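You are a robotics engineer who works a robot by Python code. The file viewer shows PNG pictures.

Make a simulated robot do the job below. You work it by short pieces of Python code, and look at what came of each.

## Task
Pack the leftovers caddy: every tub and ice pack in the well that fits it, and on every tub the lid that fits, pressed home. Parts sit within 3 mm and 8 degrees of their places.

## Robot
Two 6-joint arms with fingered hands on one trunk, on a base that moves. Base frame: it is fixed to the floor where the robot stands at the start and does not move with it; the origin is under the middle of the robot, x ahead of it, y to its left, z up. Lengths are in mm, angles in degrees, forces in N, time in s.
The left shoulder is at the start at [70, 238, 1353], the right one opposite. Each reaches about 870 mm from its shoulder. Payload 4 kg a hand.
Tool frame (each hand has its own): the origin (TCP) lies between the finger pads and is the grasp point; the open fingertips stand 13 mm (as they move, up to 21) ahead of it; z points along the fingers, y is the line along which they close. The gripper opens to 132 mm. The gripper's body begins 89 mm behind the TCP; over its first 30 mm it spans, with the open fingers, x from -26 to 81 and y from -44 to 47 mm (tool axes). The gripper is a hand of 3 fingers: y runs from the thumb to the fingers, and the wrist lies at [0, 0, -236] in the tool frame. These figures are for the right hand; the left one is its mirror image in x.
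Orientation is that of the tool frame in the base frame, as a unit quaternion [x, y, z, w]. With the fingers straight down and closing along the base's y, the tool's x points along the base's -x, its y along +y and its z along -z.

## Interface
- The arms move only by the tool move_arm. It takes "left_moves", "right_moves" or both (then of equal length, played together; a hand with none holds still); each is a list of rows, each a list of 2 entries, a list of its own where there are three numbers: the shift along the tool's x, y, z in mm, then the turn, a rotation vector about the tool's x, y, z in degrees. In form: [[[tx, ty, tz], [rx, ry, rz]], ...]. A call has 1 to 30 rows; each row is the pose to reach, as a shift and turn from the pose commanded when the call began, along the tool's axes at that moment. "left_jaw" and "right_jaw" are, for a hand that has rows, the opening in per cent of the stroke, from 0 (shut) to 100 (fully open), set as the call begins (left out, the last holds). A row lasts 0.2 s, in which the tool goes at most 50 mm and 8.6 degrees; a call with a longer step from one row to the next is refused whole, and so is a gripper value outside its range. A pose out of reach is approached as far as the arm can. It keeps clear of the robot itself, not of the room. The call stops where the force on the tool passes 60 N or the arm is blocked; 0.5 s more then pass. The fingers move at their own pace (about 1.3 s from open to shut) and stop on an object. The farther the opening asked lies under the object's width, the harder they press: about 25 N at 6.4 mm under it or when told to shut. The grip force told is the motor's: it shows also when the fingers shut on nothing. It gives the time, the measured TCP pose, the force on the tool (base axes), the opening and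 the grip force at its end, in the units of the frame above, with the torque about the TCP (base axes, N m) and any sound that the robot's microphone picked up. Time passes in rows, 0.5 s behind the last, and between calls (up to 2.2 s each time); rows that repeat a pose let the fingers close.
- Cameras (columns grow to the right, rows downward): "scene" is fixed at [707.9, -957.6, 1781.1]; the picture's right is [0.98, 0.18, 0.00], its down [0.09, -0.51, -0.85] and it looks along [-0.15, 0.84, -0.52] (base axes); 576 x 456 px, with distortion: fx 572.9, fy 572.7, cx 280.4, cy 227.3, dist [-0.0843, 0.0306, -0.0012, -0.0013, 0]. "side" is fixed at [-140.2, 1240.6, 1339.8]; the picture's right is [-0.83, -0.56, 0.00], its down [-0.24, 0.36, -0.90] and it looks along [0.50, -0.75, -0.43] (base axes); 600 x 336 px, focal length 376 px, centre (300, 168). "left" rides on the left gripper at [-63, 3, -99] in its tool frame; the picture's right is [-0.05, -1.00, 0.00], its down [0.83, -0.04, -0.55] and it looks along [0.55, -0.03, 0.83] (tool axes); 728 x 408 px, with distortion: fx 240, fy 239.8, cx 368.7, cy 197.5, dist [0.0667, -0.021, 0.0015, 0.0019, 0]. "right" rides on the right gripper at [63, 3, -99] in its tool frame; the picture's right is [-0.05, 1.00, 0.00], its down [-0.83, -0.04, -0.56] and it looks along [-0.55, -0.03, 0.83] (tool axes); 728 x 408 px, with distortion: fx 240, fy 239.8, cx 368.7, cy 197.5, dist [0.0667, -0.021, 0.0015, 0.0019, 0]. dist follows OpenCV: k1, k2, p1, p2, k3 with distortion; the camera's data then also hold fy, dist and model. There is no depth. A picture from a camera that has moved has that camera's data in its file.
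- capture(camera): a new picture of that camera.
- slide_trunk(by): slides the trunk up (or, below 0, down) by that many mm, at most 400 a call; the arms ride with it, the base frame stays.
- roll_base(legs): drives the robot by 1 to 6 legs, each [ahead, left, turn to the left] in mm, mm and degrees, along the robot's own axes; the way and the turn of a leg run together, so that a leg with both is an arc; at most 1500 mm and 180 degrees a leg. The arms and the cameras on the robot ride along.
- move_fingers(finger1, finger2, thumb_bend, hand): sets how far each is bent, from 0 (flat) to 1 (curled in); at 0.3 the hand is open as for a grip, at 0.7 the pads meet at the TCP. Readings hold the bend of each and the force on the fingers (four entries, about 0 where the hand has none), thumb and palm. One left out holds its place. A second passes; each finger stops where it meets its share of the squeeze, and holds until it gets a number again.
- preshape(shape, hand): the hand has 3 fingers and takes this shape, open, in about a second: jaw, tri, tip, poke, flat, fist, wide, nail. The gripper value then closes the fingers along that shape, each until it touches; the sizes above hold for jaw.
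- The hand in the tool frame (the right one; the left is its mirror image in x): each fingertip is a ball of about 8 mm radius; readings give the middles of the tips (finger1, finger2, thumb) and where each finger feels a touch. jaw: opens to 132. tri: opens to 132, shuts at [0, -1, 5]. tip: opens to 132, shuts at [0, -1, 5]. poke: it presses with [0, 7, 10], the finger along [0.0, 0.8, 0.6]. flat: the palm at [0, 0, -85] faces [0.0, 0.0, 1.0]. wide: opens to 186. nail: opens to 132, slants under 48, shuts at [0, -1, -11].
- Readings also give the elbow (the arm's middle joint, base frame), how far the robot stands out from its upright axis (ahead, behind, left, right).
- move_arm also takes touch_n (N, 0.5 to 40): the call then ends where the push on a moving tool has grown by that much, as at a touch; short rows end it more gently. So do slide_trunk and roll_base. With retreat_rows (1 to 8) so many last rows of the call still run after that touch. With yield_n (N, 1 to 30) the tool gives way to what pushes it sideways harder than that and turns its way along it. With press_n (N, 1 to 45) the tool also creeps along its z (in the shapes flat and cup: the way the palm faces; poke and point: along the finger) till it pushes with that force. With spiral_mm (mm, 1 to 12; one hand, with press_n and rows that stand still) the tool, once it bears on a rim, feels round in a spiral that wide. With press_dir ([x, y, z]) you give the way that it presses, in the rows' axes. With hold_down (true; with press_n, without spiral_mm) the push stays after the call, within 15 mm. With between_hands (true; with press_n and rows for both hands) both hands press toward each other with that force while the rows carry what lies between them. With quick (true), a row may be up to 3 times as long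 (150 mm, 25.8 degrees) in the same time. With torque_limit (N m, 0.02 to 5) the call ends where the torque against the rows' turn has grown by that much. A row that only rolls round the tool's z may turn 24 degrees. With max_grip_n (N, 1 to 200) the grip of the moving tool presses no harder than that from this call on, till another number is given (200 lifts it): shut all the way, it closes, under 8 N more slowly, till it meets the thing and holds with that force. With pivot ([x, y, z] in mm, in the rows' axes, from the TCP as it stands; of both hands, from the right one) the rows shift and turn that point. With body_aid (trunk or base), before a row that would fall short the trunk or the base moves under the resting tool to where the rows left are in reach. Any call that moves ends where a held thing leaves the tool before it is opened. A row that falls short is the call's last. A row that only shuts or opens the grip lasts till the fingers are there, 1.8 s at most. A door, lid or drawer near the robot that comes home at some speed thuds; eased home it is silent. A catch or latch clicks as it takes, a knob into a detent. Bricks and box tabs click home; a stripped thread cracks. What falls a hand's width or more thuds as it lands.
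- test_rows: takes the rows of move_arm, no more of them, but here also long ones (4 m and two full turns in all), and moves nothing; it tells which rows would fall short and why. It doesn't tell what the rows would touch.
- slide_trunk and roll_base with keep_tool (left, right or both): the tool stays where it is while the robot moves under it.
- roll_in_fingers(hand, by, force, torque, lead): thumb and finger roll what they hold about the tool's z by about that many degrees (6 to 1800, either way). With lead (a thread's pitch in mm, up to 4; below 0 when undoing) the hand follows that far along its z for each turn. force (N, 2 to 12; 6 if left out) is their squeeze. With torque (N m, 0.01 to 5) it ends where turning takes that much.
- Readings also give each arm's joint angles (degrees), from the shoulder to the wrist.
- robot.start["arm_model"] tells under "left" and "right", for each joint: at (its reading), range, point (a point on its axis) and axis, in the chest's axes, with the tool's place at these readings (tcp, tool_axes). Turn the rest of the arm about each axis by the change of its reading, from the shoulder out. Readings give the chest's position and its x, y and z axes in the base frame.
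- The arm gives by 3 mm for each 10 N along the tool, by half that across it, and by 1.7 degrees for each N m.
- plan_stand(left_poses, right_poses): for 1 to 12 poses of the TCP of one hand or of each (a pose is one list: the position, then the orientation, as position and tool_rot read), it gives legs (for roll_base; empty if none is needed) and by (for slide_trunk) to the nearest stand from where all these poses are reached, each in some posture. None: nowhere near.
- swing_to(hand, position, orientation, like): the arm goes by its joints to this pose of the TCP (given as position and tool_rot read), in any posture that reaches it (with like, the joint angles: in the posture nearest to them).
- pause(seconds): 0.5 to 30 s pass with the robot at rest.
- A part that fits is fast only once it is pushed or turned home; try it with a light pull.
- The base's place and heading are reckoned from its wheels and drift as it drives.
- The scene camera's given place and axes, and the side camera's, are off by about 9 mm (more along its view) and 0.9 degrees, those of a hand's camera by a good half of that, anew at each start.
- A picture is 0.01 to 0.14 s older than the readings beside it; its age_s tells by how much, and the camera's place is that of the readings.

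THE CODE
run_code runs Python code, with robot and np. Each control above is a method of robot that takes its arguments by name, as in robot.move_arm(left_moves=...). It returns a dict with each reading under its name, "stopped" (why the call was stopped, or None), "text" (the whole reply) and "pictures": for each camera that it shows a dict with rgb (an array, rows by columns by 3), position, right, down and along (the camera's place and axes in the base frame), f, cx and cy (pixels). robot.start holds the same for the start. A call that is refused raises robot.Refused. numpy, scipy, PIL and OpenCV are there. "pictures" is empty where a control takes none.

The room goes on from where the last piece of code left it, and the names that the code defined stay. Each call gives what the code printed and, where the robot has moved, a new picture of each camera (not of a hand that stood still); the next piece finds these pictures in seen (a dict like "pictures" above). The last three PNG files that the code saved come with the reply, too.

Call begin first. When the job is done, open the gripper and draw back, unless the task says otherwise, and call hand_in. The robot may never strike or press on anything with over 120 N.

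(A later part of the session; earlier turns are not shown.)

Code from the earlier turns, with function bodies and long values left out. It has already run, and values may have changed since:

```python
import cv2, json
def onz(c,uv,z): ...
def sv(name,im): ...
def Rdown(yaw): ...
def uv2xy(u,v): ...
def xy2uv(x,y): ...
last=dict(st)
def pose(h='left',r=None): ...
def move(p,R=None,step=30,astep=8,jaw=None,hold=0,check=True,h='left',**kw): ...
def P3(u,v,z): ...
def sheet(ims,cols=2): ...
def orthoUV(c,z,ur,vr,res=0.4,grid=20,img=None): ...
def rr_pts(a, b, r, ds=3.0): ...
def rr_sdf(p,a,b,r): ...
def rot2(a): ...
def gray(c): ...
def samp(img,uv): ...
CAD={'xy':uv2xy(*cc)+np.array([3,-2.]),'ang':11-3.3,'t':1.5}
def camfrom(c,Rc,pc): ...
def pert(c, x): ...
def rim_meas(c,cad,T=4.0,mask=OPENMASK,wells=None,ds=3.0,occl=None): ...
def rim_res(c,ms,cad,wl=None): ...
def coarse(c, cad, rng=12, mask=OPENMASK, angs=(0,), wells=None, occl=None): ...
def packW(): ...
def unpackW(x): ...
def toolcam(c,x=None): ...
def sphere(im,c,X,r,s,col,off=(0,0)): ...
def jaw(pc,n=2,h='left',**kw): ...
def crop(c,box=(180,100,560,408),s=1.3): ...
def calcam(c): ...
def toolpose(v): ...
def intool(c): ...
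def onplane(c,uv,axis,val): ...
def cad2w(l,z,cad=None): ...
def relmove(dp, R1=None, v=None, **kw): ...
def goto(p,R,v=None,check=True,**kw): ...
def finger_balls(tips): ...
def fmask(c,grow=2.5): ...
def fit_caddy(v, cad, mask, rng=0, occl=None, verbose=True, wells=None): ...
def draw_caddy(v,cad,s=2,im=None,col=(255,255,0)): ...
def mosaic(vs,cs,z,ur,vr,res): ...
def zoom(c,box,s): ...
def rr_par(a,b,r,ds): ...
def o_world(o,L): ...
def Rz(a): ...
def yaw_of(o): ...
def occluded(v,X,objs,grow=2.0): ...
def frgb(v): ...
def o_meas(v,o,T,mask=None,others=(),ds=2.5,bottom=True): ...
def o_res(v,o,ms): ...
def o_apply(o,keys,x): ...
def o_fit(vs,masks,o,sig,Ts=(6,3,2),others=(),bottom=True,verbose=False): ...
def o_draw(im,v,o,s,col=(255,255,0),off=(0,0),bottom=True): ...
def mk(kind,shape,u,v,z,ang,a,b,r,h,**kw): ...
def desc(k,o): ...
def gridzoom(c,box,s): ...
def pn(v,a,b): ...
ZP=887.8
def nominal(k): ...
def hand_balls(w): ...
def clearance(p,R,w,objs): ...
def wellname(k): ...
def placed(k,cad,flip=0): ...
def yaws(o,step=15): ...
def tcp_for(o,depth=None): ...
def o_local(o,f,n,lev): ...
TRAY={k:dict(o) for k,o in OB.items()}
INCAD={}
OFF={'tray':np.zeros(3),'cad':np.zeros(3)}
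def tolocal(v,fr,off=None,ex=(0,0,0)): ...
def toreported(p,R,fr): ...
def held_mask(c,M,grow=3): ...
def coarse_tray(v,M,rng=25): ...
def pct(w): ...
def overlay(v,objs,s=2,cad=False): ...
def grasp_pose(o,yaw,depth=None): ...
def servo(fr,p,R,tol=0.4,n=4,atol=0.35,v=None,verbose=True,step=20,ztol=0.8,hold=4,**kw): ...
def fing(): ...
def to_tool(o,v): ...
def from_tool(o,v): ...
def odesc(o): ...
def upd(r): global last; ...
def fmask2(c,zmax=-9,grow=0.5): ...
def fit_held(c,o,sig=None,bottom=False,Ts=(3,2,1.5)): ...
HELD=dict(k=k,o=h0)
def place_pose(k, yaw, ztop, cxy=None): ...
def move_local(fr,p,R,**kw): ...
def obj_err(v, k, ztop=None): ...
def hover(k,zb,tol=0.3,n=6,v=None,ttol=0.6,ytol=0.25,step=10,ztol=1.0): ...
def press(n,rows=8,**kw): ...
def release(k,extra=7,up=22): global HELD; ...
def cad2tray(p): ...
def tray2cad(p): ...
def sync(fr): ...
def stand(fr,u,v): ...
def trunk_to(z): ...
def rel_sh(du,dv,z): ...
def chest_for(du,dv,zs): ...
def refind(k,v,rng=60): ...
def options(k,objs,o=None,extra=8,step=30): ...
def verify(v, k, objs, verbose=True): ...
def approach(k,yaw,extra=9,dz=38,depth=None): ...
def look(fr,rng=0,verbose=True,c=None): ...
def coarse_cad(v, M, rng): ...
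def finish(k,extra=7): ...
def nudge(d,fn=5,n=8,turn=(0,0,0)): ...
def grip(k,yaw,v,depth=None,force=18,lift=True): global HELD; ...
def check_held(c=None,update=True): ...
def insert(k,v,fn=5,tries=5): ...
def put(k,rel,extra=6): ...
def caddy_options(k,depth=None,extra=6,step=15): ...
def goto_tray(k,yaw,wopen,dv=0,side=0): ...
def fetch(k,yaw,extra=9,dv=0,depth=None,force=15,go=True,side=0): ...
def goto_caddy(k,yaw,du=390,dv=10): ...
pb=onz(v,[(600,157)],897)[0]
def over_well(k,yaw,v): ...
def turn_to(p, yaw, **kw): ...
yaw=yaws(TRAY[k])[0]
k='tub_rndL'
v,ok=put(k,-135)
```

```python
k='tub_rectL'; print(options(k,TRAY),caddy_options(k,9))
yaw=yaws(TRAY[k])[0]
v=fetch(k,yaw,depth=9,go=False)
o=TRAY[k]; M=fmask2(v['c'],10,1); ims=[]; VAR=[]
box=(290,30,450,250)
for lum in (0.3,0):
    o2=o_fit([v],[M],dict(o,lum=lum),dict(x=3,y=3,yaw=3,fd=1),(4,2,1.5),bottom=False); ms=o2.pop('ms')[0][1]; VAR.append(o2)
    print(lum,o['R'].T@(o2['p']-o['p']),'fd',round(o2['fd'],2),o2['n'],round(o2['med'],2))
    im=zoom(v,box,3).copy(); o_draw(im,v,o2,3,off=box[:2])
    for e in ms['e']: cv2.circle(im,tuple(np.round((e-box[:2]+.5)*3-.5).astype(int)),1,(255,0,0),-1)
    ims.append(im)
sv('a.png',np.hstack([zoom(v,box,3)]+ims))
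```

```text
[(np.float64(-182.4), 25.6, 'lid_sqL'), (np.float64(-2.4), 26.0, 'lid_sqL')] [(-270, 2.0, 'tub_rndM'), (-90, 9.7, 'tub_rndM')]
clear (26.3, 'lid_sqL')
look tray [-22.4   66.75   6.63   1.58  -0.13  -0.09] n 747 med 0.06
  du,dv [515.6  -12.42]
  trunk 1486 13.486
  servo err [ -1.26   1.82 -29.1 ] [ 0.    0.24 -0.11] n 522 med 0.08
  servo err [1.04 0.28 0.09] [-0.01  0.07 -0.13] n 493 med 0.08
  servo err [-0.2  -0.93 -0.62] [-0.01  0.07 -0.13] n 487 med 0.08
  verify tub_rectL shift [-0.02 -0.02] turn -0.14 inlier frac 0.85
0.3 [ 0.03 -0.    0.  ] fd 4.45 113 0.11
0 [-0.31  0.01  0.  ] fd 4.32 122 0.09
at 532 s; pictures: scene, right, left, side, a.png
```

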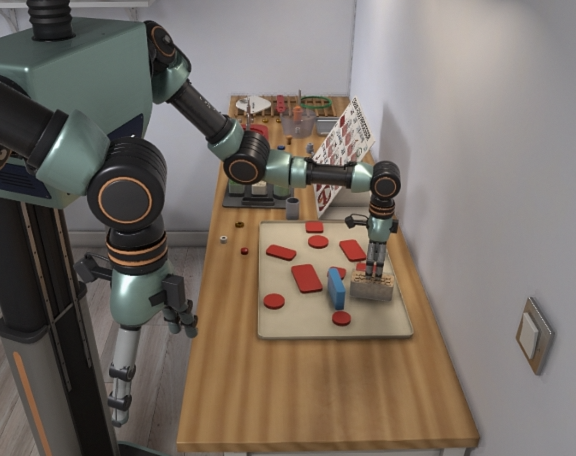

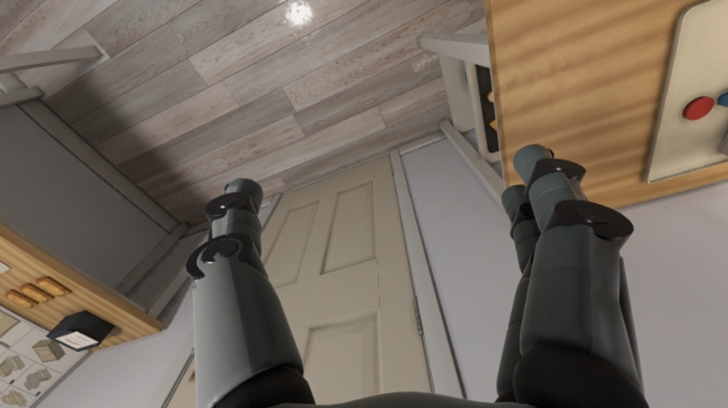

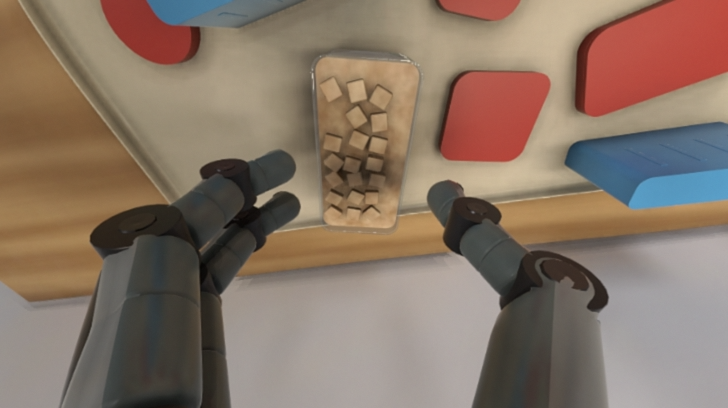

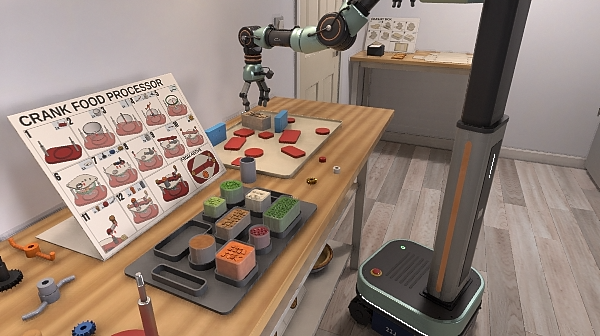

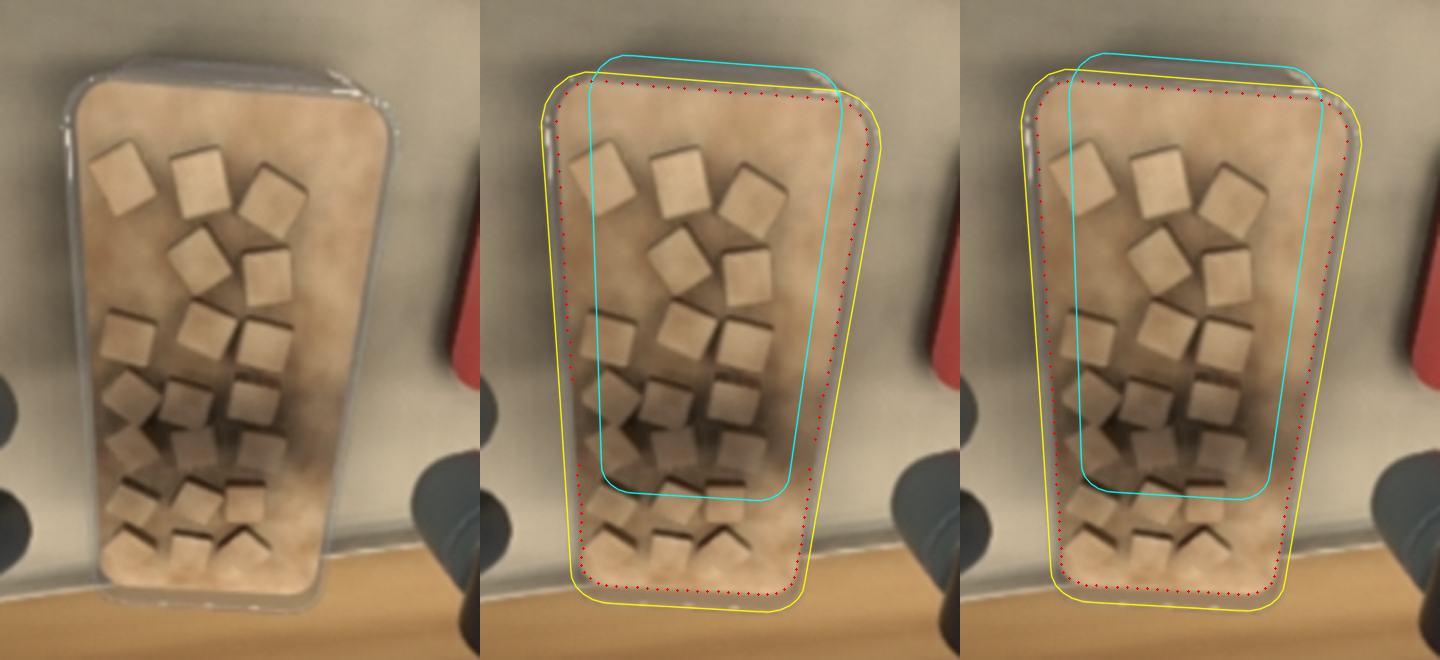

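```python
TRAY[k]=VAR[0]
grip(k,yaw,v,9,17); v,ok=put(k,-90)
```

```text
verify tub_rectL shift [ 0.04 -0.03] turn -0.05 inlier frac 0.77
  at grasp err [-0.14  1.36 -1.79]
  w 48.5 gf 16.7 ff [8.3, 8.2, 0.1, 0.0, 16.7, 0.1] touch [[-11.2, 27.4, 4.8], [12.6, 26.9, 4.4], [0.0, -26.9, 3.3]] F [-0.7, 0.3, -0.8] tips [[-13.2, 32.9, 5.0], [11.9, 33.2, 4.7], [0.3, -33.2, 4.3]]
  moved [ 0.02 -0.05  0.02] held p [ 0.03  0.27 -3.31]  tilt(x,y) [0.   0.01] yaw 0.31 n 103 med 0.11
  free fit p [ 0.03  0.28 -3.32]  tilt(x,y) [0.01 0.07] yaw 0.31 n 103 med 0.11
  w 48.4 gf 16.9 ff [8.1, 8.1, 0.0, 0.0, 16.2, 0.1] touch [[-12.2, 27.1, 5.4], [11.9, 26.7, 6.1], [-1.0, -27.4, 3.9]] F [0.7, -0.6, -3.0] tips [[-13.2, 32.9, 5.0], [11.9, 33.2, 4.7], [0.3, -33.2, 4.3]]
  in-hand change [0.06 0.11 0.29] [ 0.14  0.18 -0.04] n 107 med 0.14 
  in-hand change [0.25 0.03 0.35] [ 0.06  0.03 -0.08] n 117 med 0.10 
look cad [-83.55  28.9    7.19  -0.94   0.01  -0.  ] n 301 med 0.09
  clearance (9.9, 'tub_rndM')
  hover err [0.02 1.58] zb 966.41 [ 0.38 -0.27 -0.  ] n 251 med 0.09
  hover err [-0.66 -0.91] zb 945.10 [-0.37  0.07 -0.01] n 256 med 0.08
  hover err [ 0.17 -0.58] zb 945.17 [-0.37  0.   -0.08] n 258 med 0.08
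  hover err [ 0.17 -0.58] zb 945.17 [-0.37  0.   -0.08] n 258 med 0.08
  hover err [ 0.42 -0.73] zb 902.93 [-0.37  0.08 -0.07] n 202 med 0.12
  hover err [-0.94 -0.32] zb 904.58 [-0.29  0.05 -0.11] n 210 med 0.12
  hover err [ 0.2  -0.95] zb 904.91 [-0.32  0.09 -0.16] n 204 med 0.13
  hover err [0.79 0.58] zb 905.34 [-0.27  0.13 -0.11] n 198 med 0.14
  hover err [-0.56 -0.03] zb 903.97 [-0.25  0.12 -0.18] n 195 med 0.11
  hover err [0.55 0.49] zb 903.15 [-0.39  0.08 -0.19] n 206 med 0.14
  hover err [-0.52 -0.36] zb 904.36 [-0.28  0.02 -0.14] n 205 med 0.13
  hover err [-0.13 -0.44] zb 905.65 [-0.33  0.08 -0.09] n 212 med 0.12
  in-hand change [0.15 0.05 0.27] [ 0.22 -0.5  -0.1 ] n 120 med 0.09 
  insert 0 d [0. 0.] err [-0.36 -0.36] zb 888.07 [-0.38  0.04 -0.1 ] F [ 0.06  0.1  -2.24] [-0.4, 1.2, 0.0] T [-0.01, 0.01, 0.01]
  in-hand change [ 0.23  0.06 -0.06] [ 0.31 -0.47 -0.04] n 120 med 0.09 
  insert 1 d [0. 0.] err [-0.44 -0.17] zb 887.78 [-0.36  0.15 -0.06] F [-0.47  1.32  2.49] [-1.5, 2.0, 2.7] T [0.0, 0.01, 0.01]
seated True
look cad [-83.32  28.22   7.35  -0.03  -0.     0.01] n 323 med 0.07
  placed tub_rectL off [-0.36 -0.07 -0.41] turn 0.15 n 121 med 0.08
at 574 s; pictures: scene, right, left, side, a.png
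```

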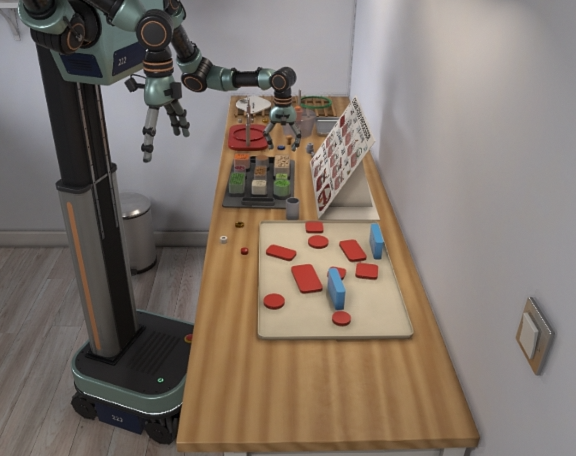

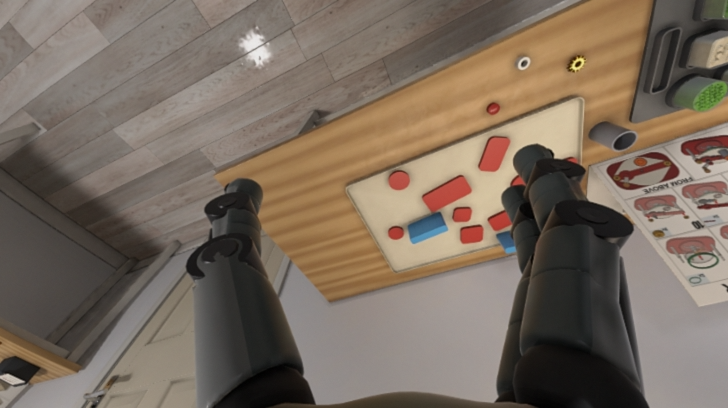

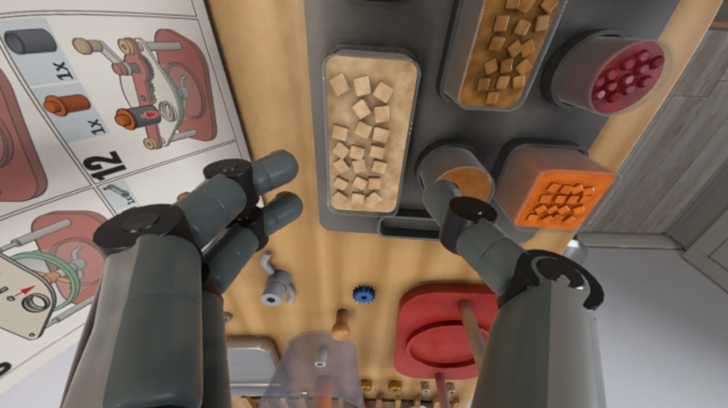

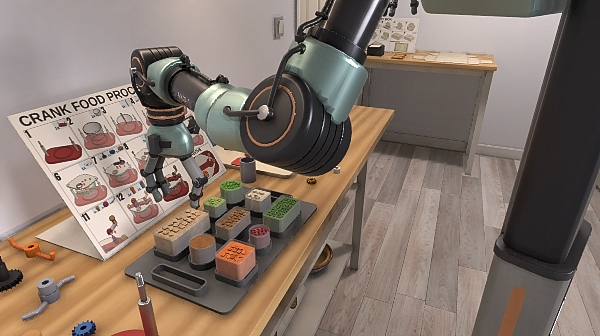

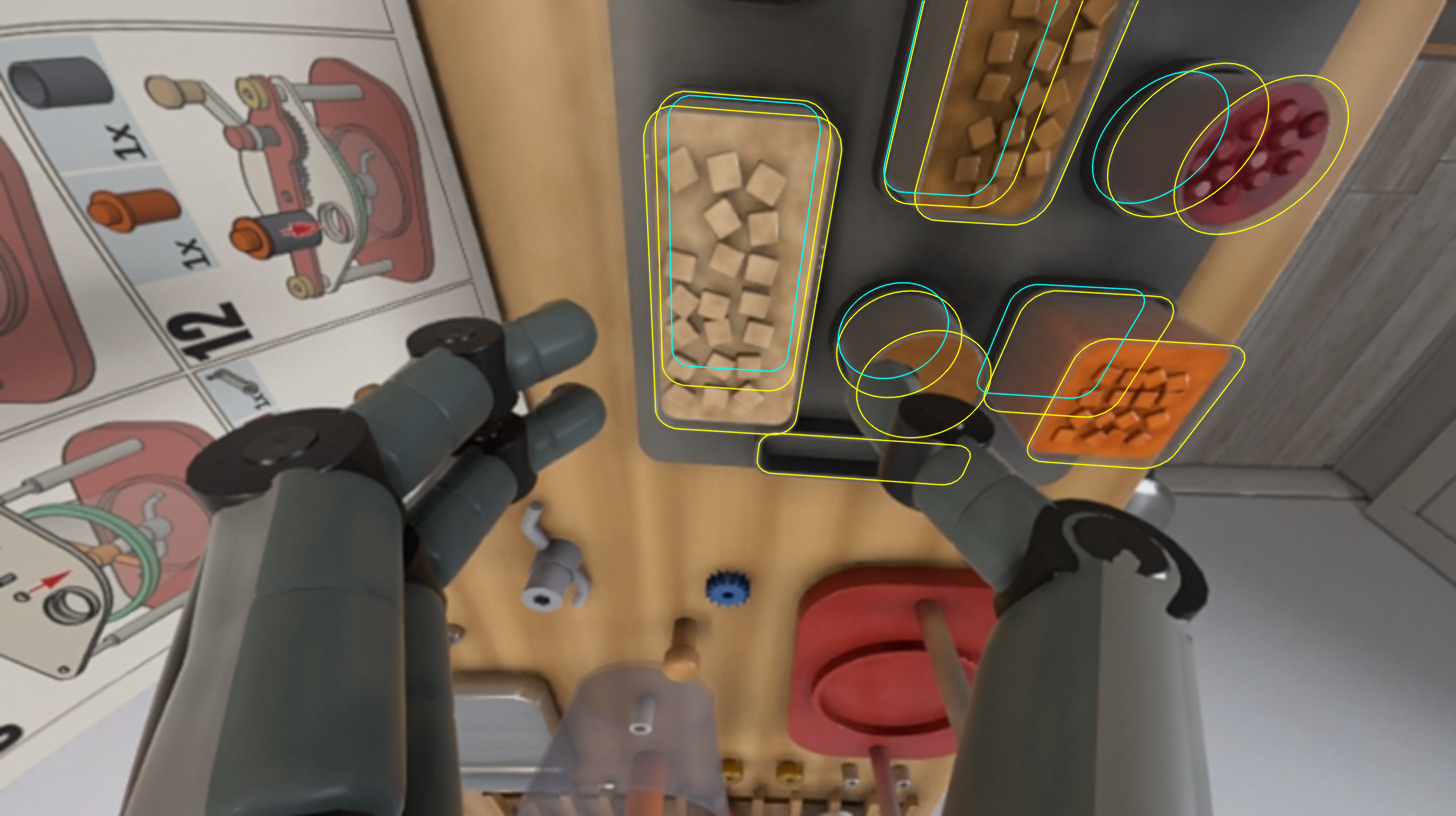

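```python
k='ice_mid'; print(options(k,TRAY),caddy_options(k,10))
yaw=yaws(TRAY[k])[1]
v=fetch(k,yaw,depth=10,force=17); v,ok=put(k,-180)
```

```text
[(np.float64(-251.6), 33.6, 'lid_rectL'), (np.float64(-71.6), 39.3, 'lid_rectL')] [(-180, 5.4, 'tub_sqM'), (0, 5.3, 'tub_sqM')]
clear (39.3, 'lid_rectL')
look tray [-30.23  77.86   7.57   1.3   -0.01  -0.  ] n 733 med 0.07
  du,dv [449.7   15.11]
  servo err [ -1.75   2.65 -26.26] [ 0.12 -0.04 -0.32] n 708 med 0.08
  servo err [-0.65 -1.23 -1.08] [ 0.12 -0.15  0.18] n 705 med 0.08
  servo err [0.13 1.16 0.06] [-0.32  0.15  0.15] n 709 med 0.07
  verify ice_mid shift [ 0.02 -0.03] turn -0.10 inlier frac 0.97
  verify ice_mid shift [ 0.02 -0.09] turn 0.02 inlier frac 0.87
  at grasp err [0.6  0.05 0.99]
  w 20.7 gf 17.3 ff [6.9, 6.8, 0.1, 0.0, 13.4, 0.0] touch [[-11.6, 11.5, 3.9], [10.7, 12.1, 4.5], [-0.1, -9.8, 2.2]] F [0.3, 0.6, 0.1] tips [[-12.6, 16.8, 4.9], [11.7, 16.6, 4.7], [-0.2, -16.3, 2.8]]
  moved [ 0.12  0.29 -0.4 ] held p [-0.05  0.7  -5.69]  tilt(x,y) [0.45 0.19] yaw 179.81 n 101 med 0.11
  free fit p [-0.06  0.71 -5.78]  tilt(x,y) [0.58 0.48] yaw 179.81 n 92 med 0.10
  w 20.6 gf 17.1 ff [6.7, 6.7, 0.1, 0.0, 13.3, 0.0] touch [[-11.0, 11.5, 5.6], [11.8, 11.8, 4.8], [-1.0, -10.2, 3.4]] F [0.5, 0.1, -0.2] tips [[-12.6, 16.8, 4.9], [11.7, 16.6, 4.7], [-0.2, -16.3, 2.8]]
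  in-hand change [0.09 0.07 0.35] [ 0.48  0.24 -0.02] n 93 med 0.17 
  in-hand change [-0.38  0.06  0.49] [-0.12  0.78 -0.06] n 87 med 0.11 
look cad [-100.57   41.82    8.33   -0.61   -0.17   -0.  ] n 463 med 0.10
  clearance (4.5, 'tub_sqM')
  hover err [ 2.45 -0.86] zb 959.13 [-0.14 -0.17 -0.12] n 483 med 0.10
  hover err [-2.24 -0.76] zb 944.19 [-0.22  0.24 -0.13] n 429 med 0.09
  hover err [-0.29  0.12] zb 944.08 [-0.22  0.18 -0.15] n 426 med 0.10
  hover err [-0.29  0.12] zb 944.08 [-0.22  0.18 -0.15] n 426 med 0.10
  hover err [-1.08  0.21] zb 905.23 [-0.1   0.01 -0.15] n 325 med 0.11
  hover err [-0.05  0.6 ] zb 903.76 [-0.16  0.1  -0.19] n 311 med 0.12
  hover err [0.43 0.1 ] zb 903.13 [-0.1   0.12 -0.14] n 312 med 0.12
  hover err [0.35 0.63] zb 904.07 [-0.06  0.07 -0.14] n 305 med 0.11
  hover err [ 0.54 -1.01] zb 903.73 [-0.11  0.12 -0.19] n 319 med 0.13
  hover err [-0.17  0.33] zb 904.53 [-0.05  0.19 -0.14] n 307 med 0.12
  in-hand change [-0.84 -0.01 -0.02] [0.41 0.43 0.07] n 87 med 0.09 UPDATED
  insert 0 d [0. 0.] err [ 0.38 -0.34] zb 887.93 [-0.62  0.38 -0.04] F [-0.01  0.08 -1.18] [-0.3, -0.2, 0.3] T [0.0, 0.0, -0.03]
  in-hand change [-0.85 -0.09 -0.5 ] [0.5  0.18 0.19] n 87 med 0.08 UPDATED
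  insert 1 d [0. 0.] err [0.54 0.22] zb 887.89 [-0.56  0.37  0.19] F [-0.04  0.43  3.04] [-0.8, 0.6, 3.7] T [-0.04, 0.02, -0.03]
seated True
look cad [-100.78   40.92    8.4     0.76    0.01   -0.1 ] n 480 med 0.10
  placed ice_mid off [-0.99 -0.26  0.82] turn -0.03 n 84 med 0.11
at 620 s; pictures: scene, right, left, side, a.png
```

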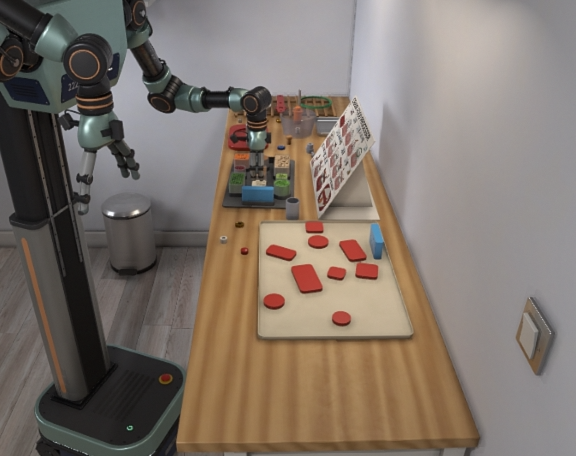

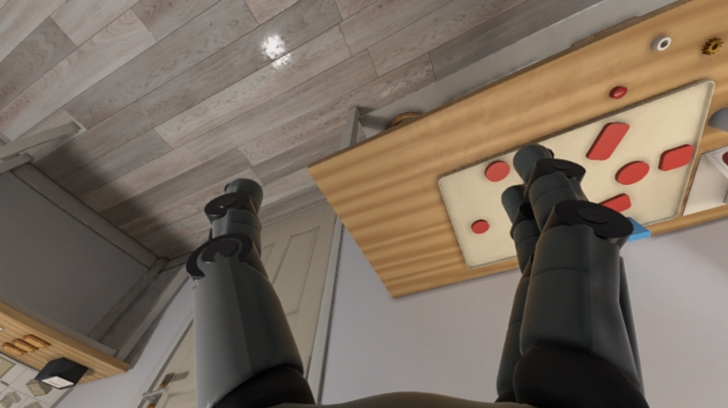

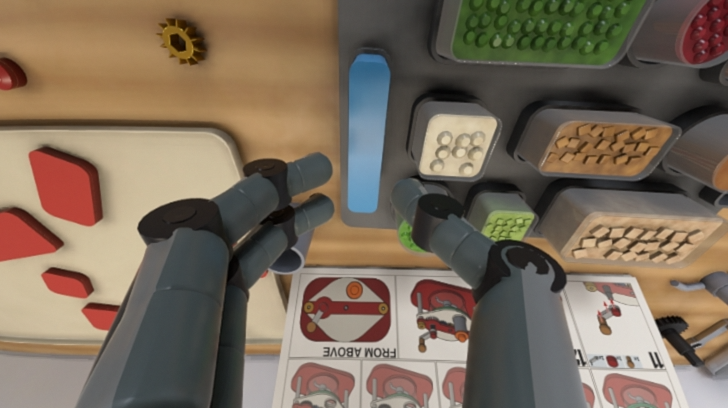

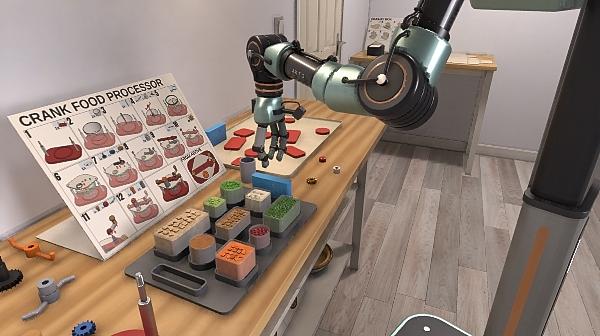

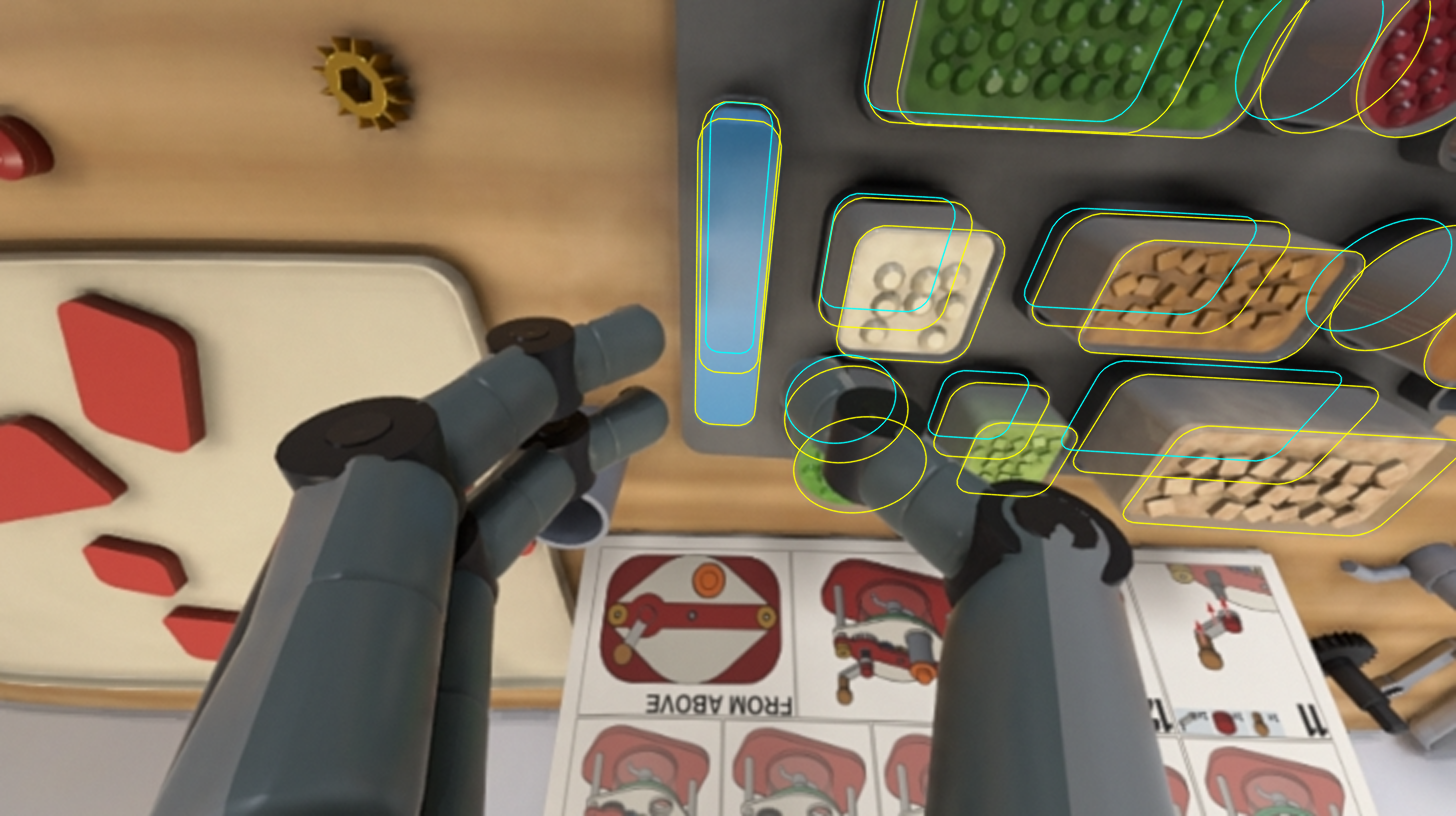

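```python
k='ice_far'; print(options(k,TRAY),caddy_options(k,10))
yaw=yaws(TRAY[k])[1]
v=fetch(k,yaw,depth=10,force=17); v,ok=put(k,-180)
```

```text
[(np.float64(-259.7), 31.9, 'lid_rectM'), (np.float64(-79.7), 32.7, 'lid_rectM')] [(-180, 7.4, 'tub_rndM'), (0, 7.0, 'tub_rndM')]
clear (32.5, 'lid_rectM')
look tray [-33.85  82.99   8.2   -0.74  -0.01   0.02] n 524 med 0.07
  du,dv [566.65  22.28]
  trunk 1426 13.426
  servo err [  1.39  -0.55 -22.26] [-0.04 -0.08 -0.09] n 444 med 0.08
  servo err [ 0.16 -0.29  0.06] [ 0.07 -0.03 -0.11] n 386 med 0.09
  verify ice_far shift [0.04 0.03] turn -0.08 inlier frac 0.89
  verify ice_far shift [0.01 0.07] turn -0.06 inlier frac 0.88
  at grasp err [-1.99  1.18 -2.21]
  w 18.5 gf 17.1 ff [7.2, 8.3, 0.0, 0.1, 15.6, 0.1] touch [[-10.9, 10.2, 5.1], [12.1, 11.0, 4.5], [0.3, -10.4, 4.3]] F [-0.3, 0.0, -0.8] tips [[-12.5, 16.0, 4.7], [12.1, 15.7, 5.0], [-0.1, -16.6, 4.0]]
  moved [-0.09 -0.12 -0.3 ] held p [-1.09 -0.3  -5.51]  tilt(x,y) [ 0.02 -0.06] yaw 0.52 n 93 med 0.10
  free fit p [-1.17 -0.27 -5.51]  tilt(x,y) [-0.09  0.93] yaw 0.53 n 84 med 0.09
  w 18.4 gf 17.0 ff [7.5, 8.1, 0.1, 0.0, 15.6, 0.0] touch [[-10.8, 9.9, 4.8], [11.8, 11.4, 5.0], [-0.1, -11.4, 3.7]] F [-0.3, -1.3, -1.5] tips [[-12.5, 16.0, 4.7], [12.1, 15.7, 5.0], [-0.1, -16.6, 4.0]]
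  in-hand change [ 0.18 -0.05  0.21] [ 0.36 -0.87 -0.  ] n 83 med 0.11 
  in-hand change [-0.17 -0.68  0.25] [-0.46  0.11 -0.86] n 85 med 0.11 
look cad [-104.65   41.7     8.91    0.2    -0.      0.26] n 377 med 0.10
  clearance (6.3, 'tub_rndM')
  hover err [ 0.46 -1.1 ] zb 961.52 [-0.07  0.18 -0.  ] n 386 med 0.11
  hover err [ 1.03 -0.53] zb 951.40 [-0.06  0.09 -0.02] n 341 med 0.12
  hover err [-0.06 -0.25] zb 952.08 [-0.06  0.08 -0.02] n 351 med 0.12
  hover err [-0.06 -0.25] zb 952.08 [-0.06  0.08 -0.02] n 351 med 0.12
  hover err [-0.7   0.87] zb 904.16 [0.   0.26 0.1 ] n 216 med 0.11
  hover err [ 0.51 -0.56] zb 903.86 [-0.01  0.33  0.11] n 209 med 0.12
  hover err [-0.6  -0.24] zb 904.56 [-0.01  0.38  0.12] n 216 med 0.12
  hover err [ 0.58 -0.75] zb 904.79 [-0.18  0.39  0.09] n 213 med 0.13
  hover err [ 0.44 -0.26] zb 904.58 [-0.16  0.39  0.1 ] n 216 med 0.13
  hover err [0.35 0.2 ] zb 904.14 [-0.07  0.4   0.09] n 217 med 0.12
  in-hand change [-1.13 -0.73 -0.64] [-1.15  0.46 -0.87] n 87 med 0.12 UPDATED
  insert 0 d [0. 0.] err [0.38 0.93] zb 888.63 [ 0.93  1.13 -0.66] F [ 0.05 -0.28 -0.28] [0.8, -0.2, 2.9] T [0.01, 0.0, -0.01]
  in-hand change [-1.18 -0.73 -0.65] [-1.26  0.44 -0.87] n 86 med 0.12 UPDATED
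  insert 1 d [0. 0.] err [0.41 1.  ] zb 888.67 [ 1.02  1.12 -0.68] F [-0.61 -0.54  3.45] [-0.6, -0.8, 5.5] T [0.03, 0.04, -0.05]
seated True
look cad [-105.04   41.39    8.82    0.1     0.07    0.19] n 354 med 0.11
  placed ice_far off [-0.74  0.14  0.83] turn 0.68 n 86 med 0.09
at 673 s; pictures: scene, right, left, side, a.png
```

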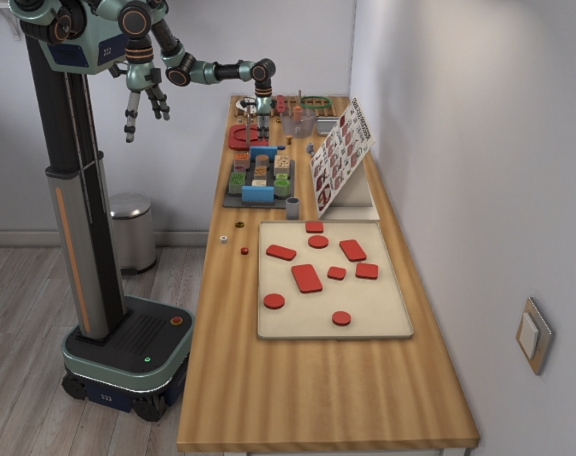

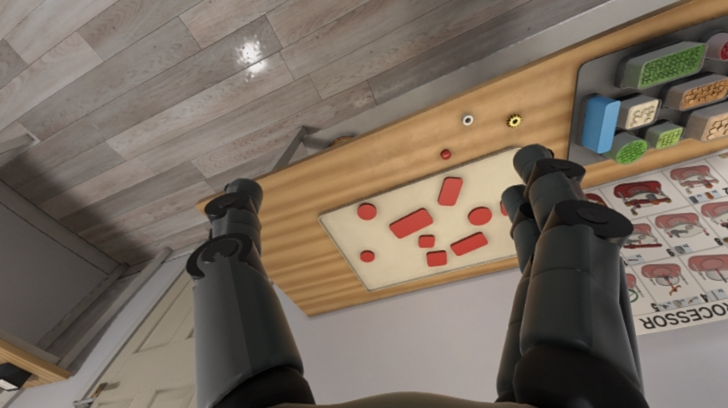

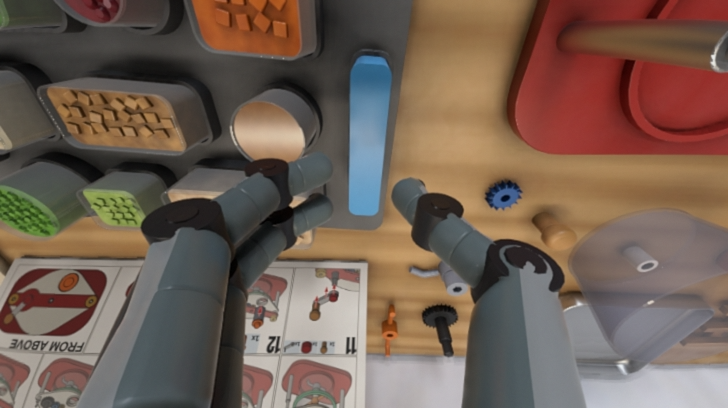

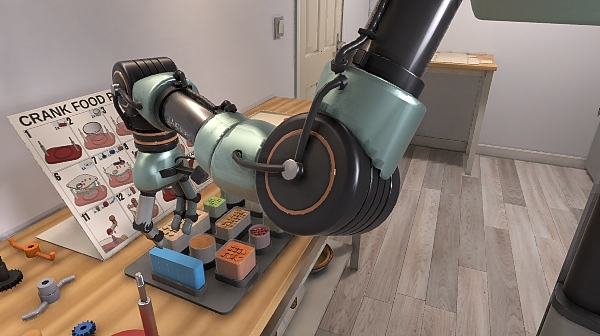

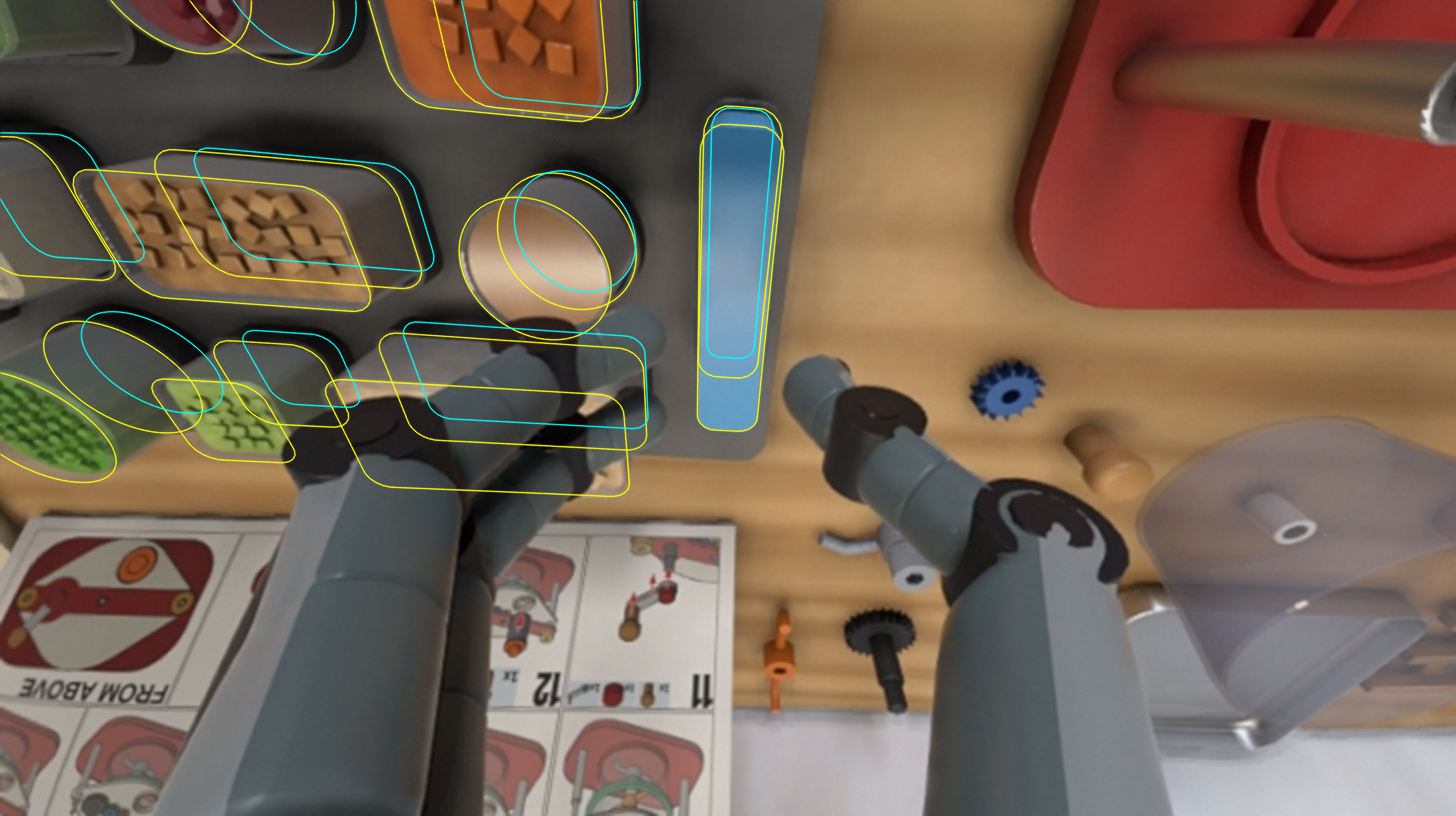

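```python
p,R=pose(); move(np.r_[p[:2],1000]); move(np.r_[p[:2]+uv2xy(0,-70),1000],jaw=100)
stand('cad',75,690); v=look('cad',rng=15)
SV=[]
for l,yw,z in [((-20,70),-180,985),((-20,-60),-180,985),((0,-70),-90,985),((0,50),-90,985),((30,50),0,985),((30,-60),0,985),((0,-40),-268,985),((0,70),-268,995)]:
    pr,_=toreported(cad2w(l,z),np.eye(3),'cad'); turn_to(pr,CAD['ang']+yw-OFF['cad'][2],hold=3)
    SV.append(look('cad'))
```

```text
look cad [-106.25   46.12    9.      0.82    0.05   -0.  ] n 770 med 0.11
look cad [-106.09   46.22    9.01    0.53   -0.     -0.01] n 662 med 0.12
look cad [-106.43   46.4     9.05    0.27    0.06    0.01] n 795 med 0.10
look cad [-105.92   46.05    9.06    0.52    0.13    0.17] n 870 med 0.10
look cad [-105.54   44.66    9.04    0.64    0.01    0.01] n 614 med 0.09
look cad [-105.39   45.88    8.99    0.51   -0.02   -0.01] n 949 med 0.10
look cad [-105.56   45.99    8.95    1.21    0.02    0.01] n 780 med 0.09
look cad [-105.92   46.66    9.12    1.29   -0.1    -0.09] n 633 med 0.10
look cad [-105.     46.81    9.06   -0.99   -0.19   -0.03] n 847 med 0.12
at 704 s; pictures: scene, right, left, side
```

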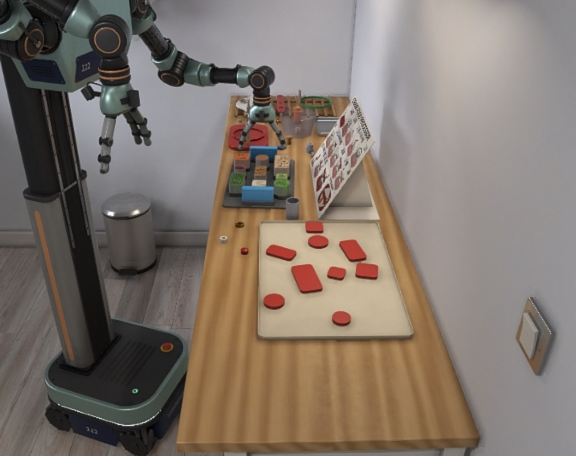

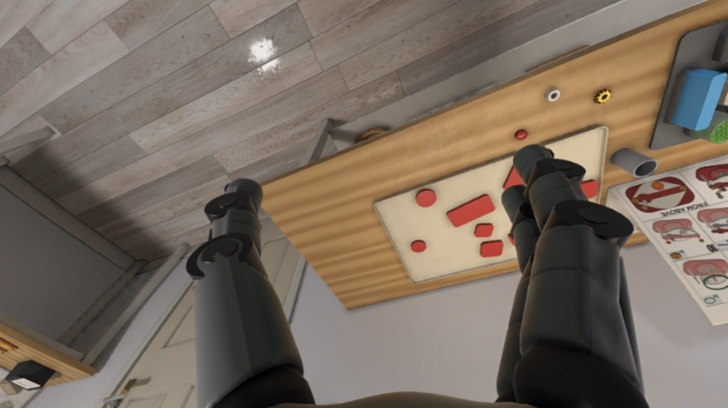

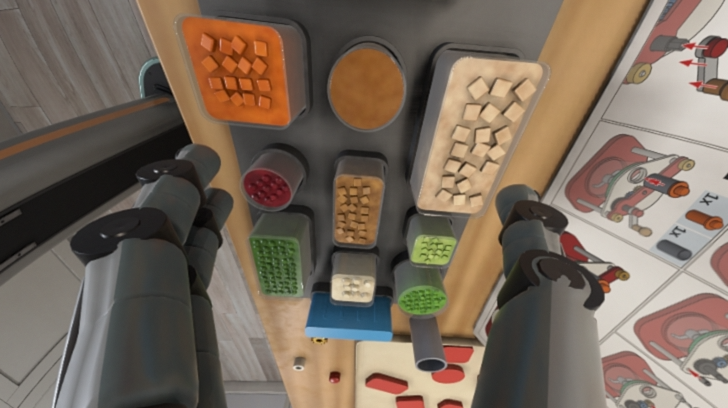

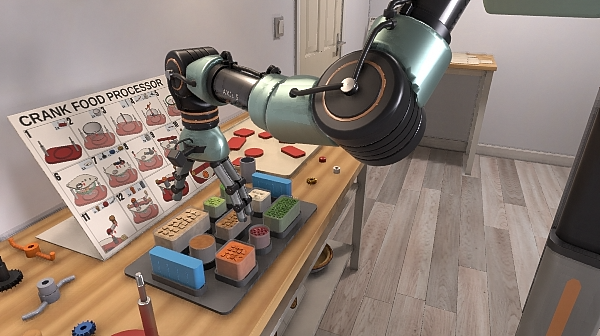

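```python
for it in range(3):
    for kk in list(INCAD):
        o=INCAD[kk]; sig=dict(x=2,y=2,z=2,yaw=1)
        if o['kind']=='tub': sig['fd']=0.7
        o2=o_fit(SV,[v['M'] for v in SV],o,sig,(2,1.5),[oo for k2,oo in INCAD.items() if k2!=kk],bottom=False); o2.pop('ms'); INCAD[kk]=o2
    for i,v in enumerate(SV):
        OFF['cad']=OFF['cad'].copy(); SV[i]=look('cad',c=v['c'],verbose=(it==2))
for kk,o in INCAD.items():
    o0=placed(kk,CAD); print('%-10s'%kk,Rz(-CAD['ang'])@(o['p']-o0['p']),'turn %.2f'%(yaw_of(o)-yaw_of(o0)),'top %.1f fd %.2f n %d med %.2f'%(o['p'][2],o.get('fd',0),o['n'],o['med']))
sv('a.png',overlay(SV[2],INCAD.values())); sv('b.png',overlay(SV[4],INCAD.values()))
```

```text
look cad [-106.22   45.98    9.03    0.62    0.04   -0.01] n 673 med 0.06
look cad [-106.58   46.74    9.02    0.4    -0.02    0.  ] n 791 med 0.07
look cad [-106.11   46.35    9.04    1.14    0.01    0.11] n 868 med 0.06
look cad [-105.63   44.77    9.02    0.73   -0.03   -0.01] n 614 med 0.08
look cad [-105.39   45.72    8.98    0.56    0.03   -0.01] n 957 med 0.06
look cad [-105.63   45.94    8.97    1.25    0.02   -0.  ] n 811 med 0.06
look cad [-106.03   46.26    9.12    1.52    0.02   -0.11] n 638 med 0.06
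look cad [-105.21   46.62    9.05   -0.31   -0.04   -0.07] n 860 med 0.07
tub_rndM   [-0.63 -0.28  1.15] turn 0.00 top 933.0 fd 1.75 n 354 med 0.15
tub_sqM    [-0.68  0.4   0.53] turn -0.20 top 932.3 fd 3.52 n 391 med 0.11
tub_rectS  [-0.83  0.45  1.18] turn -0.22 top 929.0 fd 4.06 n 601 med 0.15
tub_sqS    [-0.41 -0.74  0.86] turn -0.07 top 928.7 fd 3.02 n 354 med 0.20
tub_sqL    [-0.27  0.44  1.72] turn 0.35 top 937.5 fd 4.65 n 384 med 0.14
tub_rndS   [-0.74  0.21  1.65] turn 0.00 top 929.4 fd 4.34 n 364 med 0.18
tub_rectM  [-0.36 -0.04  1.55] turn -0.09 top 933.3 fd 4.00 n 586 med 0.13
tub_rndL   [ 0.18 -0.43  1.66] turn 0.00 top 937.5 fd 4.24 n 389 med 0.22
tub_rectL  [-0.31 -0.44  0.26] turn 0.17 top 936.1 fd 4.12 n 768 med 0.22
ice_mid    [-0.87 -0.24  0.64] turn -0.10 top 943.4 fd 0.00 n 403 med 0.09
ice_far    [-0.86  0.44  0.6 ] turn 0.68 top 943.4 fd 0.00 n 330 med 0.10
at 704 s; pictures: a.png, b.png
```

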